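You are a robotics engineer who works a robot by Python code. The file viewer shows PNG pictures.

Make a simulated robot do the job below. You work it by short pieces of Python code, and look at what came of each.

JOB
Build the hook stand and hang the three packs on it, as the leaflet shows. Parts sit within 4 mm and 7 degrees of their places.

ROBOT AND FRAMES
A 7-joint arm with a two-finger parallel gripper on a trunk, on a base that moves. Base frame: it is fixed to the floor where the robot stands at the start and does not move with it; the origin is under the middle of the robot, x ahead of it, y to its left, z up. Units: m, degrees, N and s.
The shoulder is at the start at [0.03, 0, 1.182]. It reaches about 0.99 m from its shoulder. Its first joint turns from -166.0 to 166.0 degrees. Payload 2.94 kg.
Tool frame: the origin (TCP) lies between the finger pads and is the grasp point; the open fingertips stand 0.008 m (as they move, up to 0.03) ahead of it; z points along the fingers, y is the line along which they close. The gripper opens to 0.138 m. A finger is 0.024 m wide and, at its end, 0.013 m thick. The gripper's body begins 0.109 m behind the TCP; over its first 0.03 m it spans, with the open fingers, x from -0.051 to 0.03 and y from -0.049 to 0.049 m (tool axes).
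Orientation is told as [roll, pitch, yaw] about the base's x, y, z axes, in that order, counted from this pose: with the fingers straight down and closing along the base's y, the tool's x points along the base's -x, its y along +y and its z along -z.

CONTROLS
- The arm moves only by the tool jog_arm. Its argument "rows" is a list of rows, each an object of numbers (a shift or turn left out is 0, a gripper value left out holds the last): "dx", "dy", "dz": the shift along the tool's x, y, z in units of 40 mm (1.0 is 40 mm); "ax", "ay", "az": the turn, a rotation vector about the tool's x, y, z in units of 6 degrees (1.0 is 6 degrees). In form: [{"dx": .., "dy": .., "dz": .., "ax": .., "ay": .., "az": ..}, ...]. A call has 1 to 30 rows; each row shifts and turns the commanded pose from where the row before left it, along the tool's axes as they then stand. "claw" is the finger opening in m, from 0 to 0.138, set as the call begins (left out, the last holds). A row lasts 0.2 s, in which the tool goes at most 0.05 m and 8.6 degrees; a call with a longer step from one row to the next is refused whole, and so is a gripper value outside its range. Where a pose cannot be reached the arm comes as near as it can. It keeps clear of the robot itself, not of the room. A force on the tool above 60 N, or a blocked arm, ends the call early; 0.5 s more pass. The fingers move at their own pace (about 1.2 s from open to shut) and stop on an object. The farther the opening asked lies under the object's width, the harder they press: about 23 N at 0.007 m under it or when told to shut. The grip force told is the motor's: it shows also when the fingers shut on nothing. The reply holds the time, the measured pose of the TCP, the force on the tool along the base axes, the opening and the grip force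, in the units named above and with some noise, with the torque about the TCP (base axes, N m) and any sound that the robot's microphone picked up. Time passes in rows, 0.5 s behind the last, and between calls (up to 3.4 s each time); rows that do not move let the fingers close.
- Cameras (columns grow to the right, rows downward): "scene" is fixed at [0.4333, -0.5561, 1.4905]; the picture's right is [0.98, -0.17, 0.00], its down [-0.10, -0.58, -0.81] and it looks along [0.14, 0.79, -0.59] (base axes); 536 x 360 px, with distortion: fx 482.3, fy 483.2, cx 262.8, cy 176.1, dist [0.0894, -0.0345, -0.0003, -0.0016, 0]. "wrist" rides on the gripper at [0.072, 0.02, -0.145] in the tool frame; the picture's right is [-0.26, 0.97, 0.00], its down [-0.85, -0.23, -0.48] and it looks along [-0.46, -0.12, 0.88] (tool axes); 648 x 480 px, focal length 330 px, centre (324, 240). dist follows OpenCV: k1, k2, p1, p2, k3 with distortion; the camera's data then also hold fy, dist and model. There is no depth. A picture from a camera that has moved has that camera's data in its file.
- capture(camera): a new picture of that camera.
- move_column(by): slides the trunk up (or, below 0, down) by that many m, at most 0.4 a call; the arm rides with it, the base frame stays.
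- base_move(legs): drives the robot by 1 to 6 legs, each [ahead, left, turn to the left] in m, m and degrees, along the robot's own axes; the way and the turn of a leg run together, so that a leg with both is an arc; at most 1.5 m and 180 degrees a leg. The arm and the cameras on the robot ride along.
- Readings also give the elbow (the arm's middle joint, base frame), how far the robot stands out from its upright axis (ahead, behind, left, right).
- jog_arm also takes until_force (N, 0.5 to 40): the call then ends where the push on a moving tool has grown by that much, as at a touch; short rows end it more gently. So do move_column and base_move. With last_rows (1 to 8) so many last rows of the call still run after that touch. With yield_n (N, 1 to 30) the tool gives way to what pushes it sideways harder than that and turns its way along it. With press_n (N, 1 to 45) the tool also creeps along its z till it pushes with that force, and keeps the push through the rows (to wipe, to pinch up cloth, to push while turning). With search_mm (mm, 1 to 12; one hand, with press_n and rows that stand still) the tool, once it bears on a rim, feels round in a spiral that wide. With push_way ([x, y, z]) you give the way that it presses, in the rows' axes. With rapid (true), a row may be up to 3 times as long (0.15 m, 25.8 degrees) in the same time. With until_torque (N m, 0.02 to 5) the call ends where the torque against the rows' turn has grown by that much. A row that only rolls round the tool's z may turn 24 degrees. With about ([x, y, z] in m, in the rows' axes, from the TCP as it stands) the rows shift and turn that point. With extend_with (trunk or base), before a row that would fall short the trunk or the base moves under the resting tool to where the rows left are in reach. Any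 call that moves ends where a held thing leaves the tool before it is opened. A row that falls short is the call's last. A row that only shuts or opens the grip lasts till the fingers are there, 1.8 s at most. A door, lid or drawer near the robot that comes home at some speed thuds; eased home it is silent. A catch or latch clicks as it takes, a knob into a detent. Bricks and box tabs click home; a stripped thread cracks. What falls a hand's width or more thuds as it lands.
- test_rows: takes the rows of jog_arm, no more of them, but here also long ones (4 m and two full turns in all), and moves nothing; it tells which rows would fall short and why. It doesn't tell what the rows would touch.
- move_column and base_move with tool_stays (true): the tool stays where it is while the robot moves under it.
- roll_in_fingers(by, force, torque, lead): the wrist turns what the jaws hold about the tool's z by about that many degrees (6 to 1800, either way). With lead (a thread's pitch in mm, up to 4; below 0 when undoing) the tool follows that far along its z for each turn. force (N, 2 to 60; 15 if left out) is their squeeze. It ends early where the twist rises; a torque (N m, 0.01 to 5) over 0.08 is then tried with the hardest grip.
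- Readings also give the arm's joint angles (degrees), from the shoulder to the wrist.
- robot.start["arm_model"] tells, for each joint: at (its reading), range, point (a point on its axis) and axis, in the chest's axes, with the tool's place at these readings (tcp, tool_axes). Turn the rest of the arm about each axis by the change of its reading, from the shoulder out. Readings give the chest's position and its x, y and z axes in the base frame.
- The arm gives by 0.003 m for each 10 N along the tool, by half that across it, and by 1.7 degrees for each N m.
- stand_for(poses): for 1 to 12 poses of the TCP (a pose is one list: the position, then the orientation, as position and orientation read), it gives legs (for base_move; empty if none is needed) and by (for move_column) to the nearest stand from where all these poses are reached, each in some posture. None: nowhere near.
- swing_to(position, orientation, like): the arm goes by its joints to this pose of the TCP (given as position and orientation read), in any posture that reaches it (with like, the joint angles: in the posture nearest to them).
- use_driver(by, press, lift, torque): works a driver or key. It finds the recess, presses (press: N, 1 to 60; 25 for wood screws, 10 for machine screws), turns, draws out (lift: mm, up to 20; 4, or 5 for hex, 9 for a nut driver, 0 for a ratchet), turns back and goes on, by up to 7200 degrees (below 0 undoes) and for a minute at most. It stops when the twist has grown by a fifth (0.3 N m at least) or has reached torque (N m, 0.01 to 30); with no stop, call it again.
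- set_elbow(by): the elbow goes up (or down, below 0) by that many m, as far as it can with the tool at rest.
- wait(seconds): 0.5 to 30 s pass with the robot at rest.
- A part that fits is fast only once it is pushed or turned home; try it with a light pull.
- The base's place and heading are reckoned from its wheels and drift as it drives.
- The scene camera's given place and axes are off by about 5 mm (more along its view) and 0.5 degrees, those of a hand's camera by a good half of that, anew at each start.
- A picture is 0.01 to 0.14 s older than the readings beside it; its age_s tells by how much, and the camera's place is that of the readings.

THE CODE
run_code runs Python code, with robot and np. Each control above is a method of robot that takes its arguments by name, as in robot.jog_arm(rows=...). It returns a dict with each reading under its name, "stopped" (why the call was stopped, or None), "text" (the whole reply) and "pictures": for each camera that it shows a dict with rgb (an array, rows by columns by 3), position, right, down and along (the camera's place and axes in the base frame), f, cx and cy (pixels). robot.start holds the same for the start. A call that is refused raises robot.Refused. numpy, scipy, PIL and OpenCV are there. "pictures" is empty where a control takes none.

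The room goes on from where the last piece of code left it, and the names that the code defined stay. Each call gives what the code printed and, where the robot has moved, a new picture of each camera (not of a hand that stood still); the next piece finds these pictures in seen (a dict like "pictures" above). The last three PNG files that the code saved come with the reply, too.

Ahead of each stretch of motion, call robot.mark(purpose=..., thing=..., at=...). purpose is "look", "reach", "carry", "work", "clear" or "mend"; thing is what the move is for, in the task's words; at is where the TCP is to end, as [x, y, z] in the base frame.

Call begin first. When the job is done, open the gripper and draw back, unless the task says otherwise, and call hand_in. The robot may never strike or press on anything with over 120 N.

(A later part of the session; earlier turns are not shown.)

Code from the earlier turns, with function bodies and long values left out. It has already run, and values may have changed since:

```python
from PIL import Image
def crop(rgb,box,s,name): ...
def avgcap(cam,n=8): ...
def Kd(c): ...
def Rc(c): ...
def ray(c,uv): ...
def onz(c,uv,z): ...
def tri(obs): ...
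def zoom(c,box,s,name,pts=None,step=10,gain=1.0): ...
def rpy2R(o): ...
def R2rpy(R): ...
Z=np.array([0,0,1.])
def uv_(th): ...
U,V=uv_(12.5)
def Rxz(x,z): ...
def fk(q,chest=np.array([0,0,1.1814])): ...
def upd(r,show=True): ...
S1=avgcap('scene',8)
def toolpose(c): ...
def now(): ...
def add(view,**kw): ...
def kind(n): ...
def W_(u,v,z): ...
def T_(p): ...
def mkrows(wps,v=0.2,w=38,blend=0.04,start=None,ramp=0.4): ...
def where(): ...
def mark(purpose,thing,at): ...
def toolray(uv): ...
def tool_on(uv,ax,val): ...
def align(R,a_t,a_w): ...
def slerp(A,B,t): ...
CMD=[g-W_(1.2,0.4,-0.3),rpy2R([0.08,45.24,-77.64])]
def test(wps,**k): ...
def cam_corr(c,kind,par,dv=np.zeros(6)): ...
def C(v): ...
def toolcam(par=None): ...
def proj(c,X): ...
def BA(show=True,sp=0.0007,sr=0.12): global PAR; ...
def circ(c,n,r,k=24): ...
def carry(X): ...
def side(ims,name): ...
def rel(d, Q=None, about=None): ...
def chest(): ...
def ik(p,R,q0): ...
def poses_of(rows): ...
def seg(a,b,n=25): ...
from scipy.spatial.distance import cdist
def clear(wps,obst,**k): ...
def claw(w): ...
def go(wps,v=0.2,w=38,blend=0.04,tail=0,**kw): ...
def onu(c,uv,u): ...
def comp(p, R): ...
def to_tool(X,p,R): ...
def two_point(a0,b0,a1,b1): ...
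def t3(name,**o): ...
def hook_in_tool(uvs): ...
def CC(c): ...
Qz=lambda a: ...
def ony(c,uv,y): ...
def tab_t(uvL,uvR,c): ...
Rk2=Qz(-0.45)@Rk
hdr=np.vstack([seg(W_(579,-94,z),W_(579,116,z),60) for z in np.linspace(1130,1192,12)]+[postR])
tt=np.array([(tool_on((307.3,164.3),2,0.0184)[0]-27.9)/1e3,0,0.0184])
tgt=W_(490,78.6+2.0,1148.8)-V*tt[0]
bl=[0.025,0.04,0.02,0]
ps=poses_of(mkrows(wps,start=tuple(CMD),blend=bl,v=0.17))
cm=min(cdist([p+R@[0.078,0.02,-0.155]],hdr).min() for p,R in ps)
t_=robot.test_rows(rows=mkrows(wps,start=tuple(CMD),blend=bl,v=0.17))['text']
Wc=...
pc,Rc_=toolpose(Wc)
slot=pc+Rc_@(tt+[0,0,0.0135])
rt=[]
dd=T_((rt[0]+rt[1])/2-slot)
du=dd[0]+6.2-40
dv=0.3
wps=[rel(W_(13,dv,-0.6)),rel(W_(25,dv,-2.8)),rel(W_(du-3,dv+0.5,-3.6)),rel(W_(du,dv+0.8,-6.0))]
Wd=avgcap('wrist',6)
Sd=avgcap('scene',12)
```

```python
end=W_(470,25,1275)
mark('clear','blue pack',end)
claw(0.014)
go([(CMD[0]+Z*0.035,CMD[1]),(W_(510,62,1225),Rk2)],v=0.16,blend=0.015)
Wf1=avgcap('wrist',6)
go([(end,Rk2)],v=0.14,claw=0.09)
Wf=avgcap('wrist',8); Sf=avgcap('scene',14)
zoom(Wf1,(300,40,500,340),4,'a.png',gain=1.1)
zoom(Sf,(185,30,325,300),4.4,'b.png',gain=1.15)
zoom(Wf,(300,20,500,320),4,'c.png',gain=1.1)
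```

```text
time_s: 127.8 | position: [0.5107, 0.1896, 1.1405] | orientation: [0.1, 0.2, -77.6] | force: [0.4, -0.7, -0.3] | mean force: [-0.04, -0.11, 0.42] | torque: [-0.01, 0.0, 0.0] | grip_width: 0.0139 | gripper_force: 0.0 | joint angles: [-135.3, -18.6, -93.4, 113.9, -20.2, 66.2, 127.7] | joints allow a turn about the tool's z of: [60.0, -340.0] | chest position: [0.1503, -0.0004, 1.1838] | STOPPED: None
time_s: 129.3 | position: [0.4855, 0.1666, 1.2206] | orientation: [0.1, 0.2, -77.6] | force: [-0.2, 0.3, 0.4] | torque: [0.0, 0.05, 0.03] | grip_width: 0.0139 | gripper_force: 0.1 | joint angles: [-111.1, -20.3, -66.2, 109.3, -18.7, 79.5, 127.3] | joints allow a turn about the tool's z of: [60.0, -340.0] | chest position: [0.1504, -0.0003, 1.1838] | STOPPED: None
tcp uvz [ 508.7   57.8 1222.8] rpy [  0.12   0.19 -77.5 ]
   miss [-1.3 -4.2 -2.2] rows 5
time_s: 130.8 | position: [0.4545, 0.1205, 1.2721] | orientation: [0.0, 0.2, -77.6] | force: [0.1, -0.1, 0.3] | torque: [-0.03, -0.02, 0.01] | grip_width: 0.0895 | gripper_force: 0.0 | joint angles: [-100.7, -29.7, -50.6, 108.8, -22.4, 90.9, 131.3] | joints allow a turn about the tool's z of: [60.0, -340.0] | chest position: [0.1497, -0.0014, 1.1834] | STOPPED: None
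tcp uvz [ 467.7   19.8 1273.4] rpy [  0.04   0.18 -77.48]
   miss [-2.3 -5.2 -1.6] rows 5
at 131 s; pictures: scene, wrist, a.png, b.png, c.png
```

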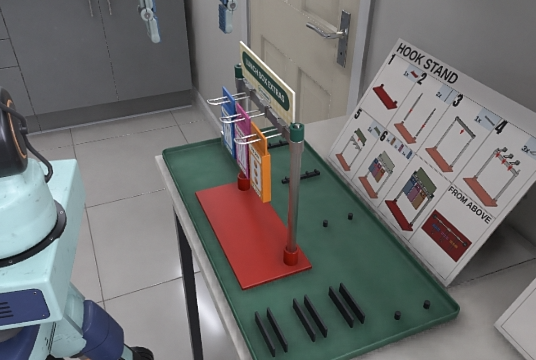

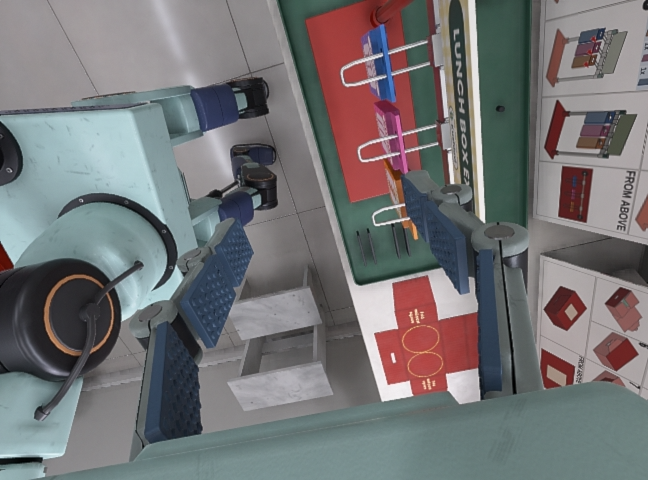

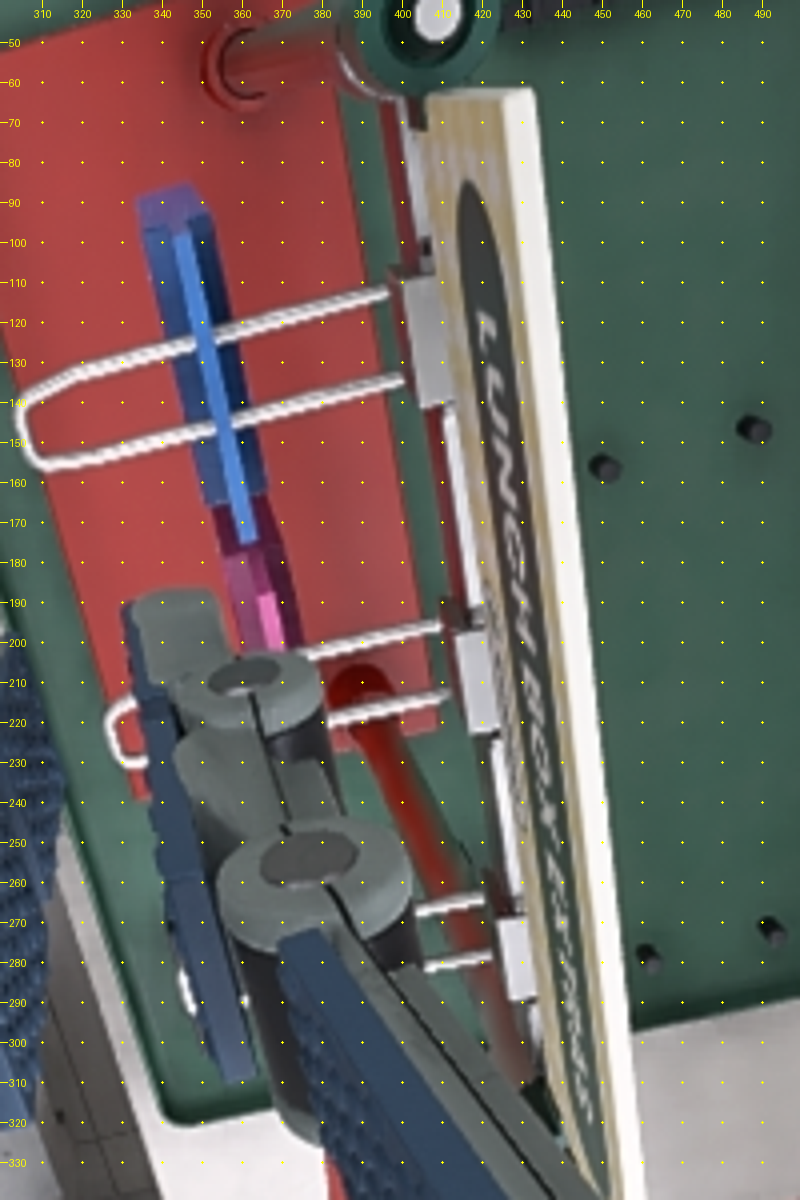

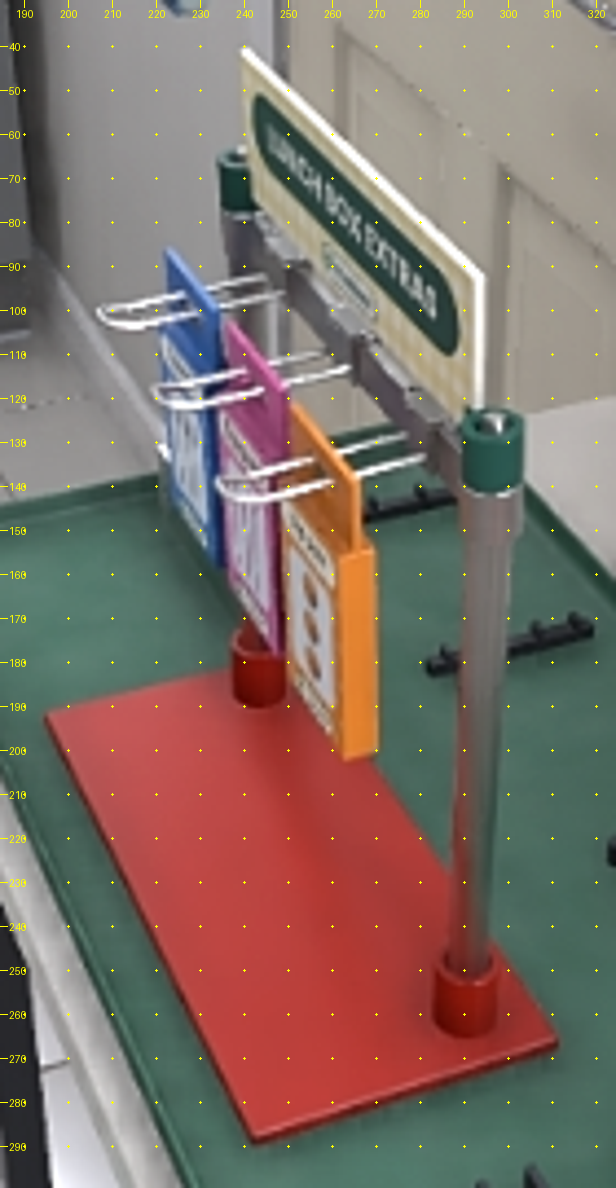

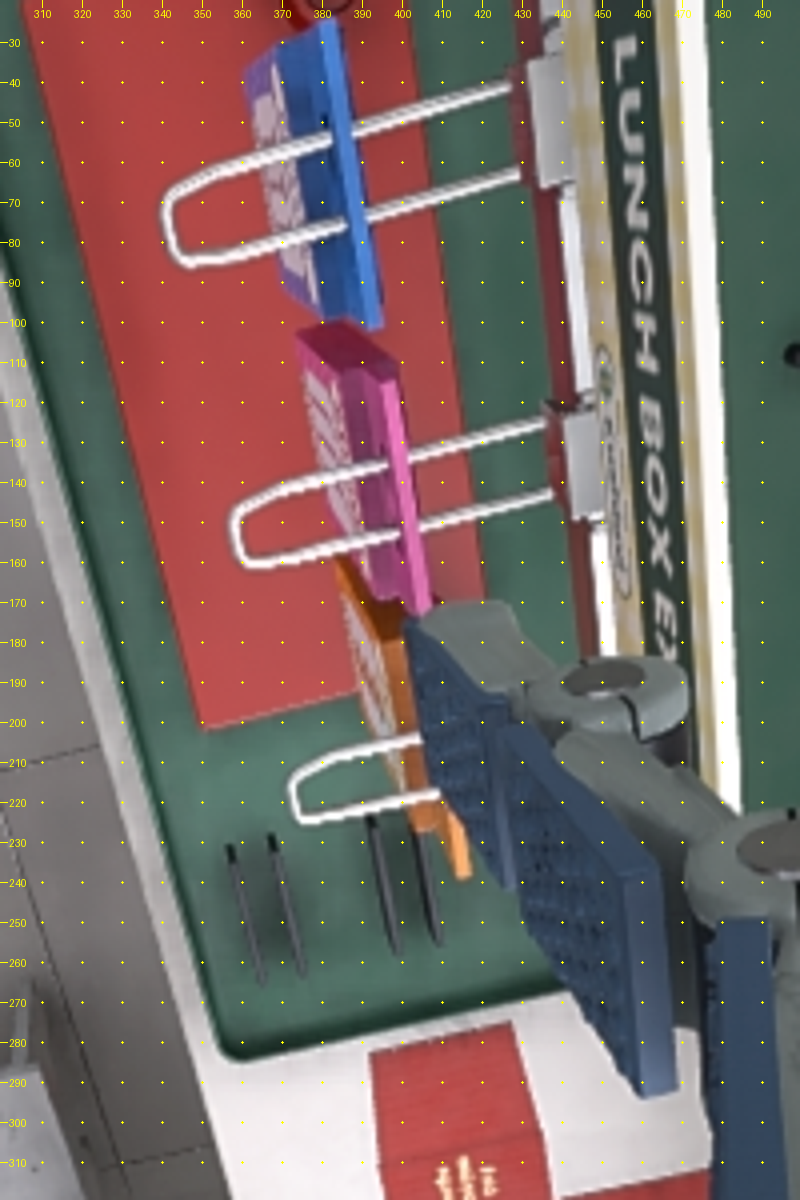

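```python
side([zoom(Sf,(215,30,265,125),11,'a.png',step=5,gain=1.1),zoom(Sf,(245,80,310,165),11,'a.png',step=5,gain=1.1)],'a.png')
o=W_(579.2,11.3,0)
for n,a,b in(('blue L',(381.7,24.8),(222.5,86.3)),('blue R',(393.3,101.7),(233.3,99)),('pink L',(396.5,114.3),(236.5,102.3)),('pink R',(405.5,175),(249,117.2)),('orange R',(415.5,239),(265,137.7)),('tipL',(342,76),(207.8,101)),('tipM',(358.3,153.5),(220.4,119)),('tipR',(372.8,219),(235,140))):
    X,r_=tri([(CC(Wf),a),(C('S'),b)]); print(n,T_(X-o),r_)
X,r_=tri([(CC(Wf1),(429,61.7)),(C('S'),(240,40.7))]); print('header TL',T_(X-o),r_)
print('sleeve L pin',T_(onz(CC(Wf1),(407.5,44.5),1.146)-o))
Sg=avgcap('scene',8); print('change',np.abs(Sg['rgb'].astype(int)-Sf['rgb'])[30:300,185:325].mean())
Image.fromarray(np.clip(np.abs(S1['rgb'].astype(int)-Sf['rgb'])*3,0,255).astype(np.uint8)).resize((1072,720)).save('b.png')
```

```text
blue L [ -40.8   93.9 1119.9] [[0.6, -0.0], [-0.2, 0.0]]
blue R [ -41.3   38.2 1121.9] [[0.8, -0.0], [-0.3, 0.1]]
pink L [ -40.    27.5 1120.6] [[1.0, -0.0], [-0.5, 0.1]]
pink R [ -40.   -27.  1120.9] [[1.4, 0.0], [-0.8, 0.2]]
orange R [ -41.2  -94.8 1122.7] [[0.5, 0.0], [-0.3, 0.1]]
tipL [ -77.1   67.4 1111.5] [[1.2, -0.0], [-0.6, 0.1]]
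tipM [ -77.6    1.3 1111.5] [[1.2, 0.0], [-0.7, 0.1]]
tipR [ -77.8  -67.  1111.7] [[0.8, 0.0], [-0.5, 0.1]]
header TL [  -1.7  105.7 1190.5] [[1.4, -0.0], [-0.3, 0.1]]
sleeve L pin [  -0.7  114.9 1146. ]
change 0.2734920634920635
at 131 s; pictures: a.png, b.png
```

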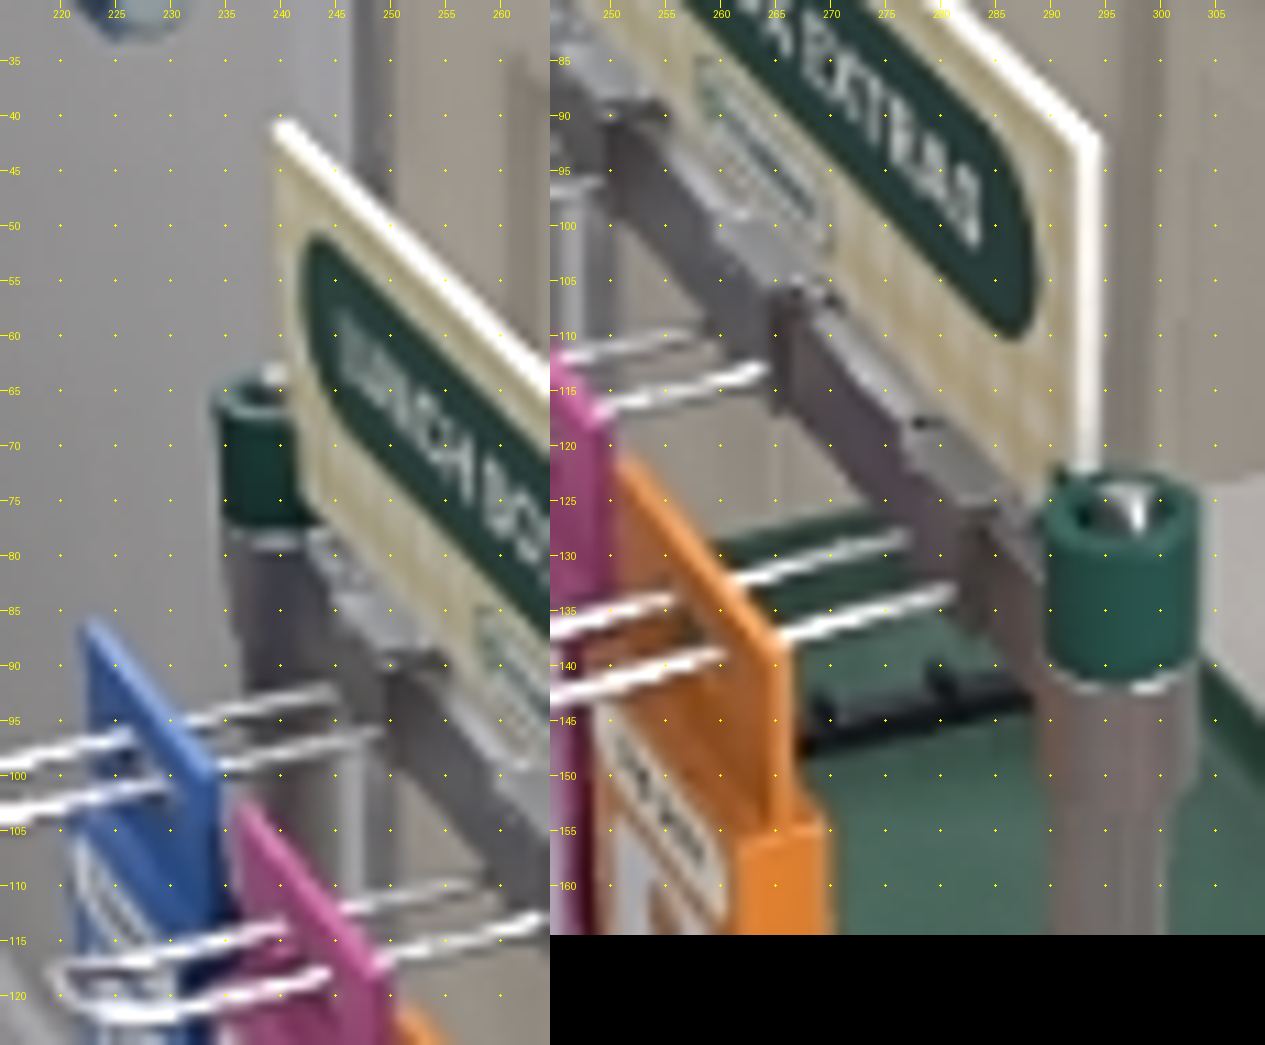

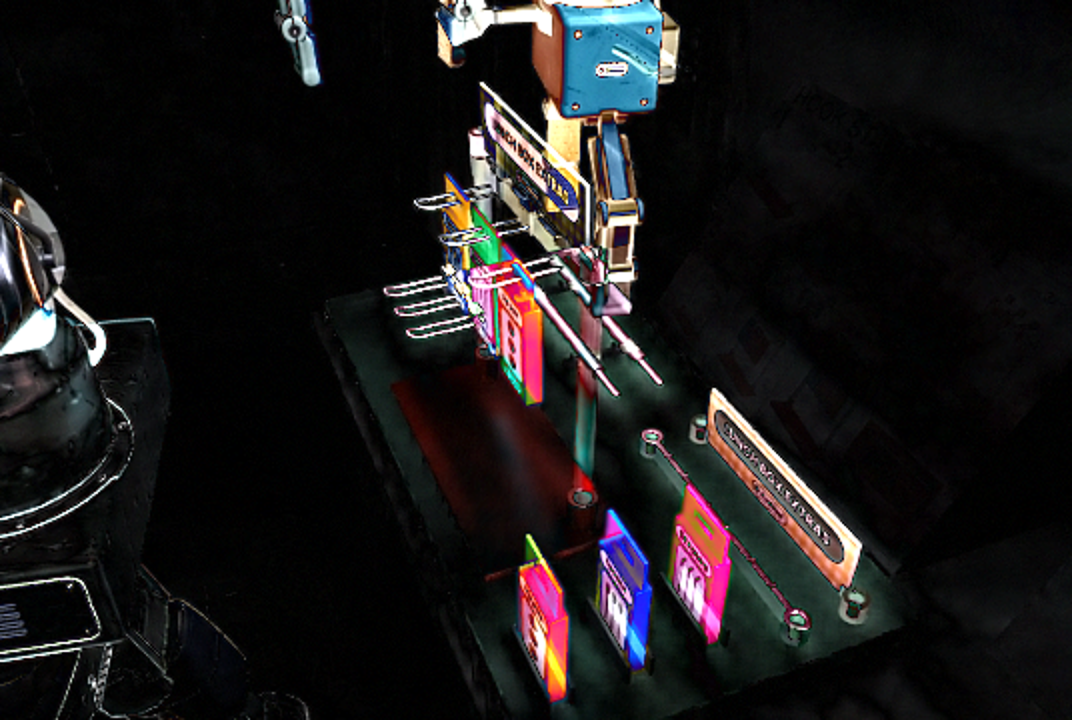

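```python
c=CC(Wf1)
pin=onz(c,(407.5,44.5),1.146)
for z in (1.1205,1.122):
    a,b=onz(c,(345,97.8),z),onz(c,(361.7,175),z); print('blue centre',T_((a+b)/2-o),np.linalg.norm(a-b))
print('wires',T_((onz(c,(350.5,124.3),1.1105)+onz(c,(355.3,146),1.1105))/2-o),'clip',T_((onz(c,(400.5,109),1.1255)+onz(c,(404.5,141.5),1.1255))/2-o),'pip',T_(onz(c,(405.7,101),1.1255)-o))
print('pinkL',T_(onz(c,(366,187.5),1.1215)-o),'blue bottom L',T_(onz(c,(340.5,87),1.005)-o))
upd(robot.wait(seconds=6))
Sg=avgcap('scene',14); Wg2=avgcap('wrist',8)
print('change',np.abs(Sg['rgb'].astype(int)-Sf['rgb'])[30:210,195:310].mean())
side([zoom(Sf,(200,30,310,210),5.5,'a.png'),zoom(Sg,(200,30,310,210),5.5,'a.png')],'a.png')
```

```text
blue centre [ -41.1   66.2 1120.5] 0.05627593445583173
blue centre [ -41.2   66.6 1122. ] 0.05593314531314797
wires [ -40.8   66.6 1110.5] clip [  -6.5   66.9 1125.5] pip [  -2.    82.1 1125.5]
pinkL [ -40.2   27.8 1121.5] blue bottom L [ -37.8   94.4 1005. ]
time_s: 136.8 | position: [0.455, 0.1208, 1.272] | orientation: [0.1, 0.2, -77.6] | force: [-0.8, -0.7, -0.1] | mean force: [0.04, -0.03, -0.09] | torque: [0.0, 0.0, -0.02] | grip_width: 0.0895 | gripper_force: 0.1 | joint angles: [-100.7, -29.7, -50.6, 108.8, -22.5, 90.8, 131.2] | chest position: [0.1498, -0.0014, 1.1834] | STOPPED: None
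change 0.266231884057971
at 137 s; pictures: scene, wrist, a.png
```

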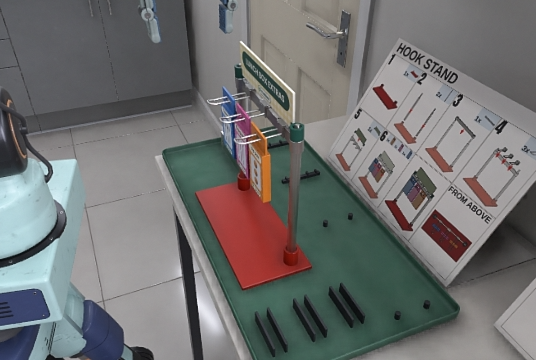

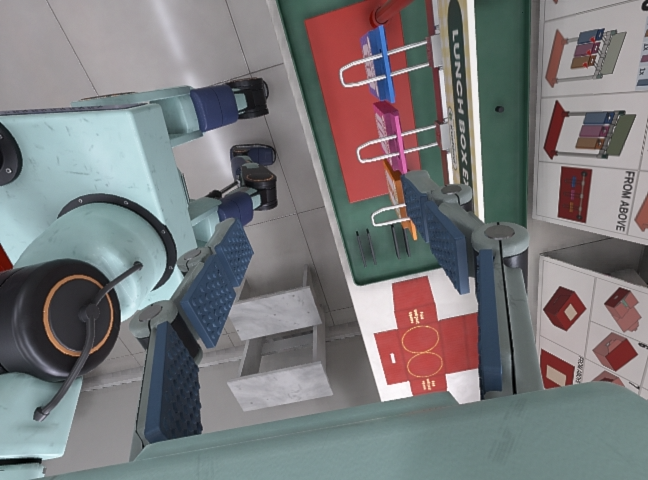

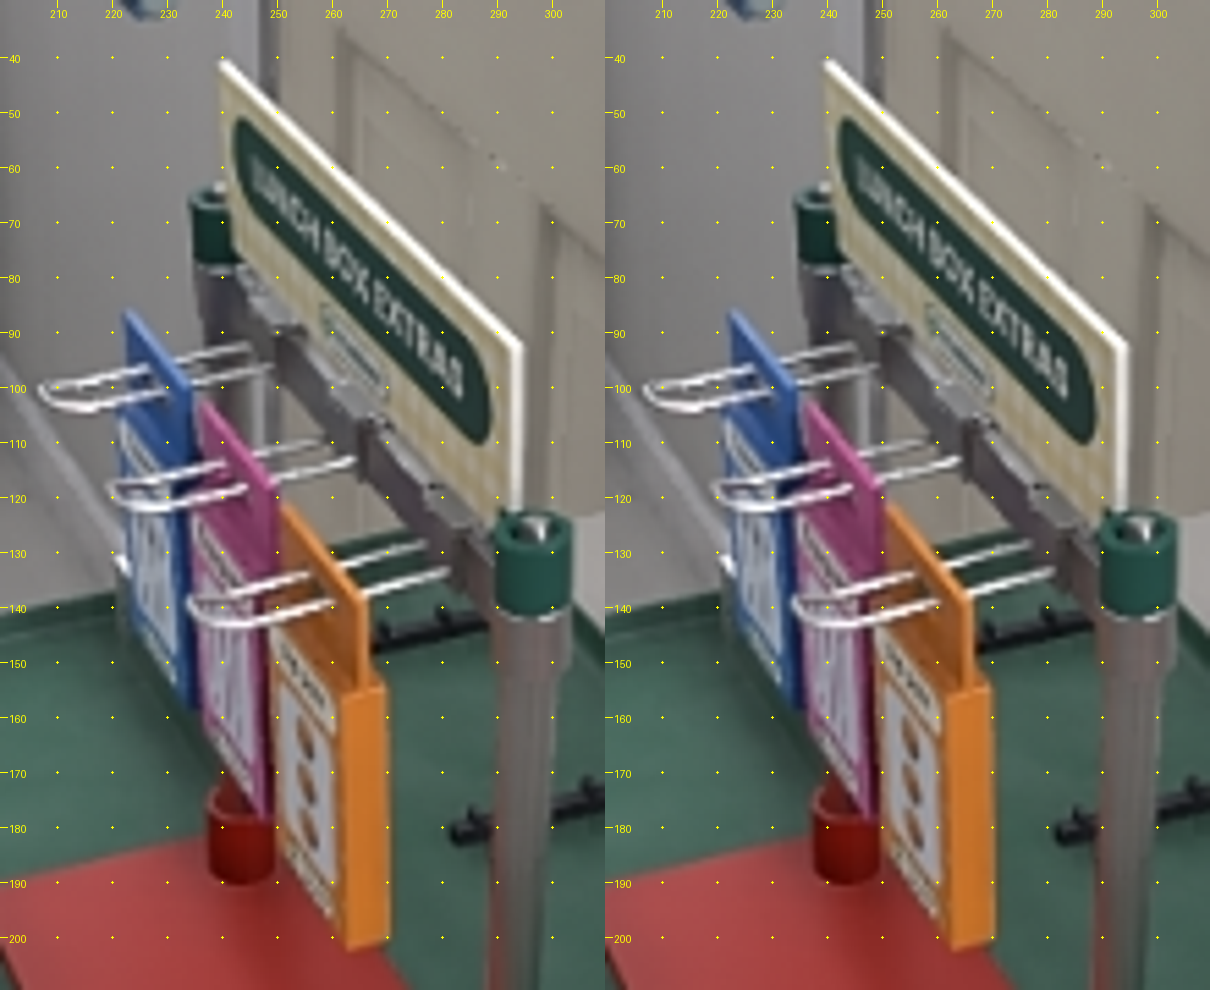

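Request:
hand_in()

```text
Handed in.
```

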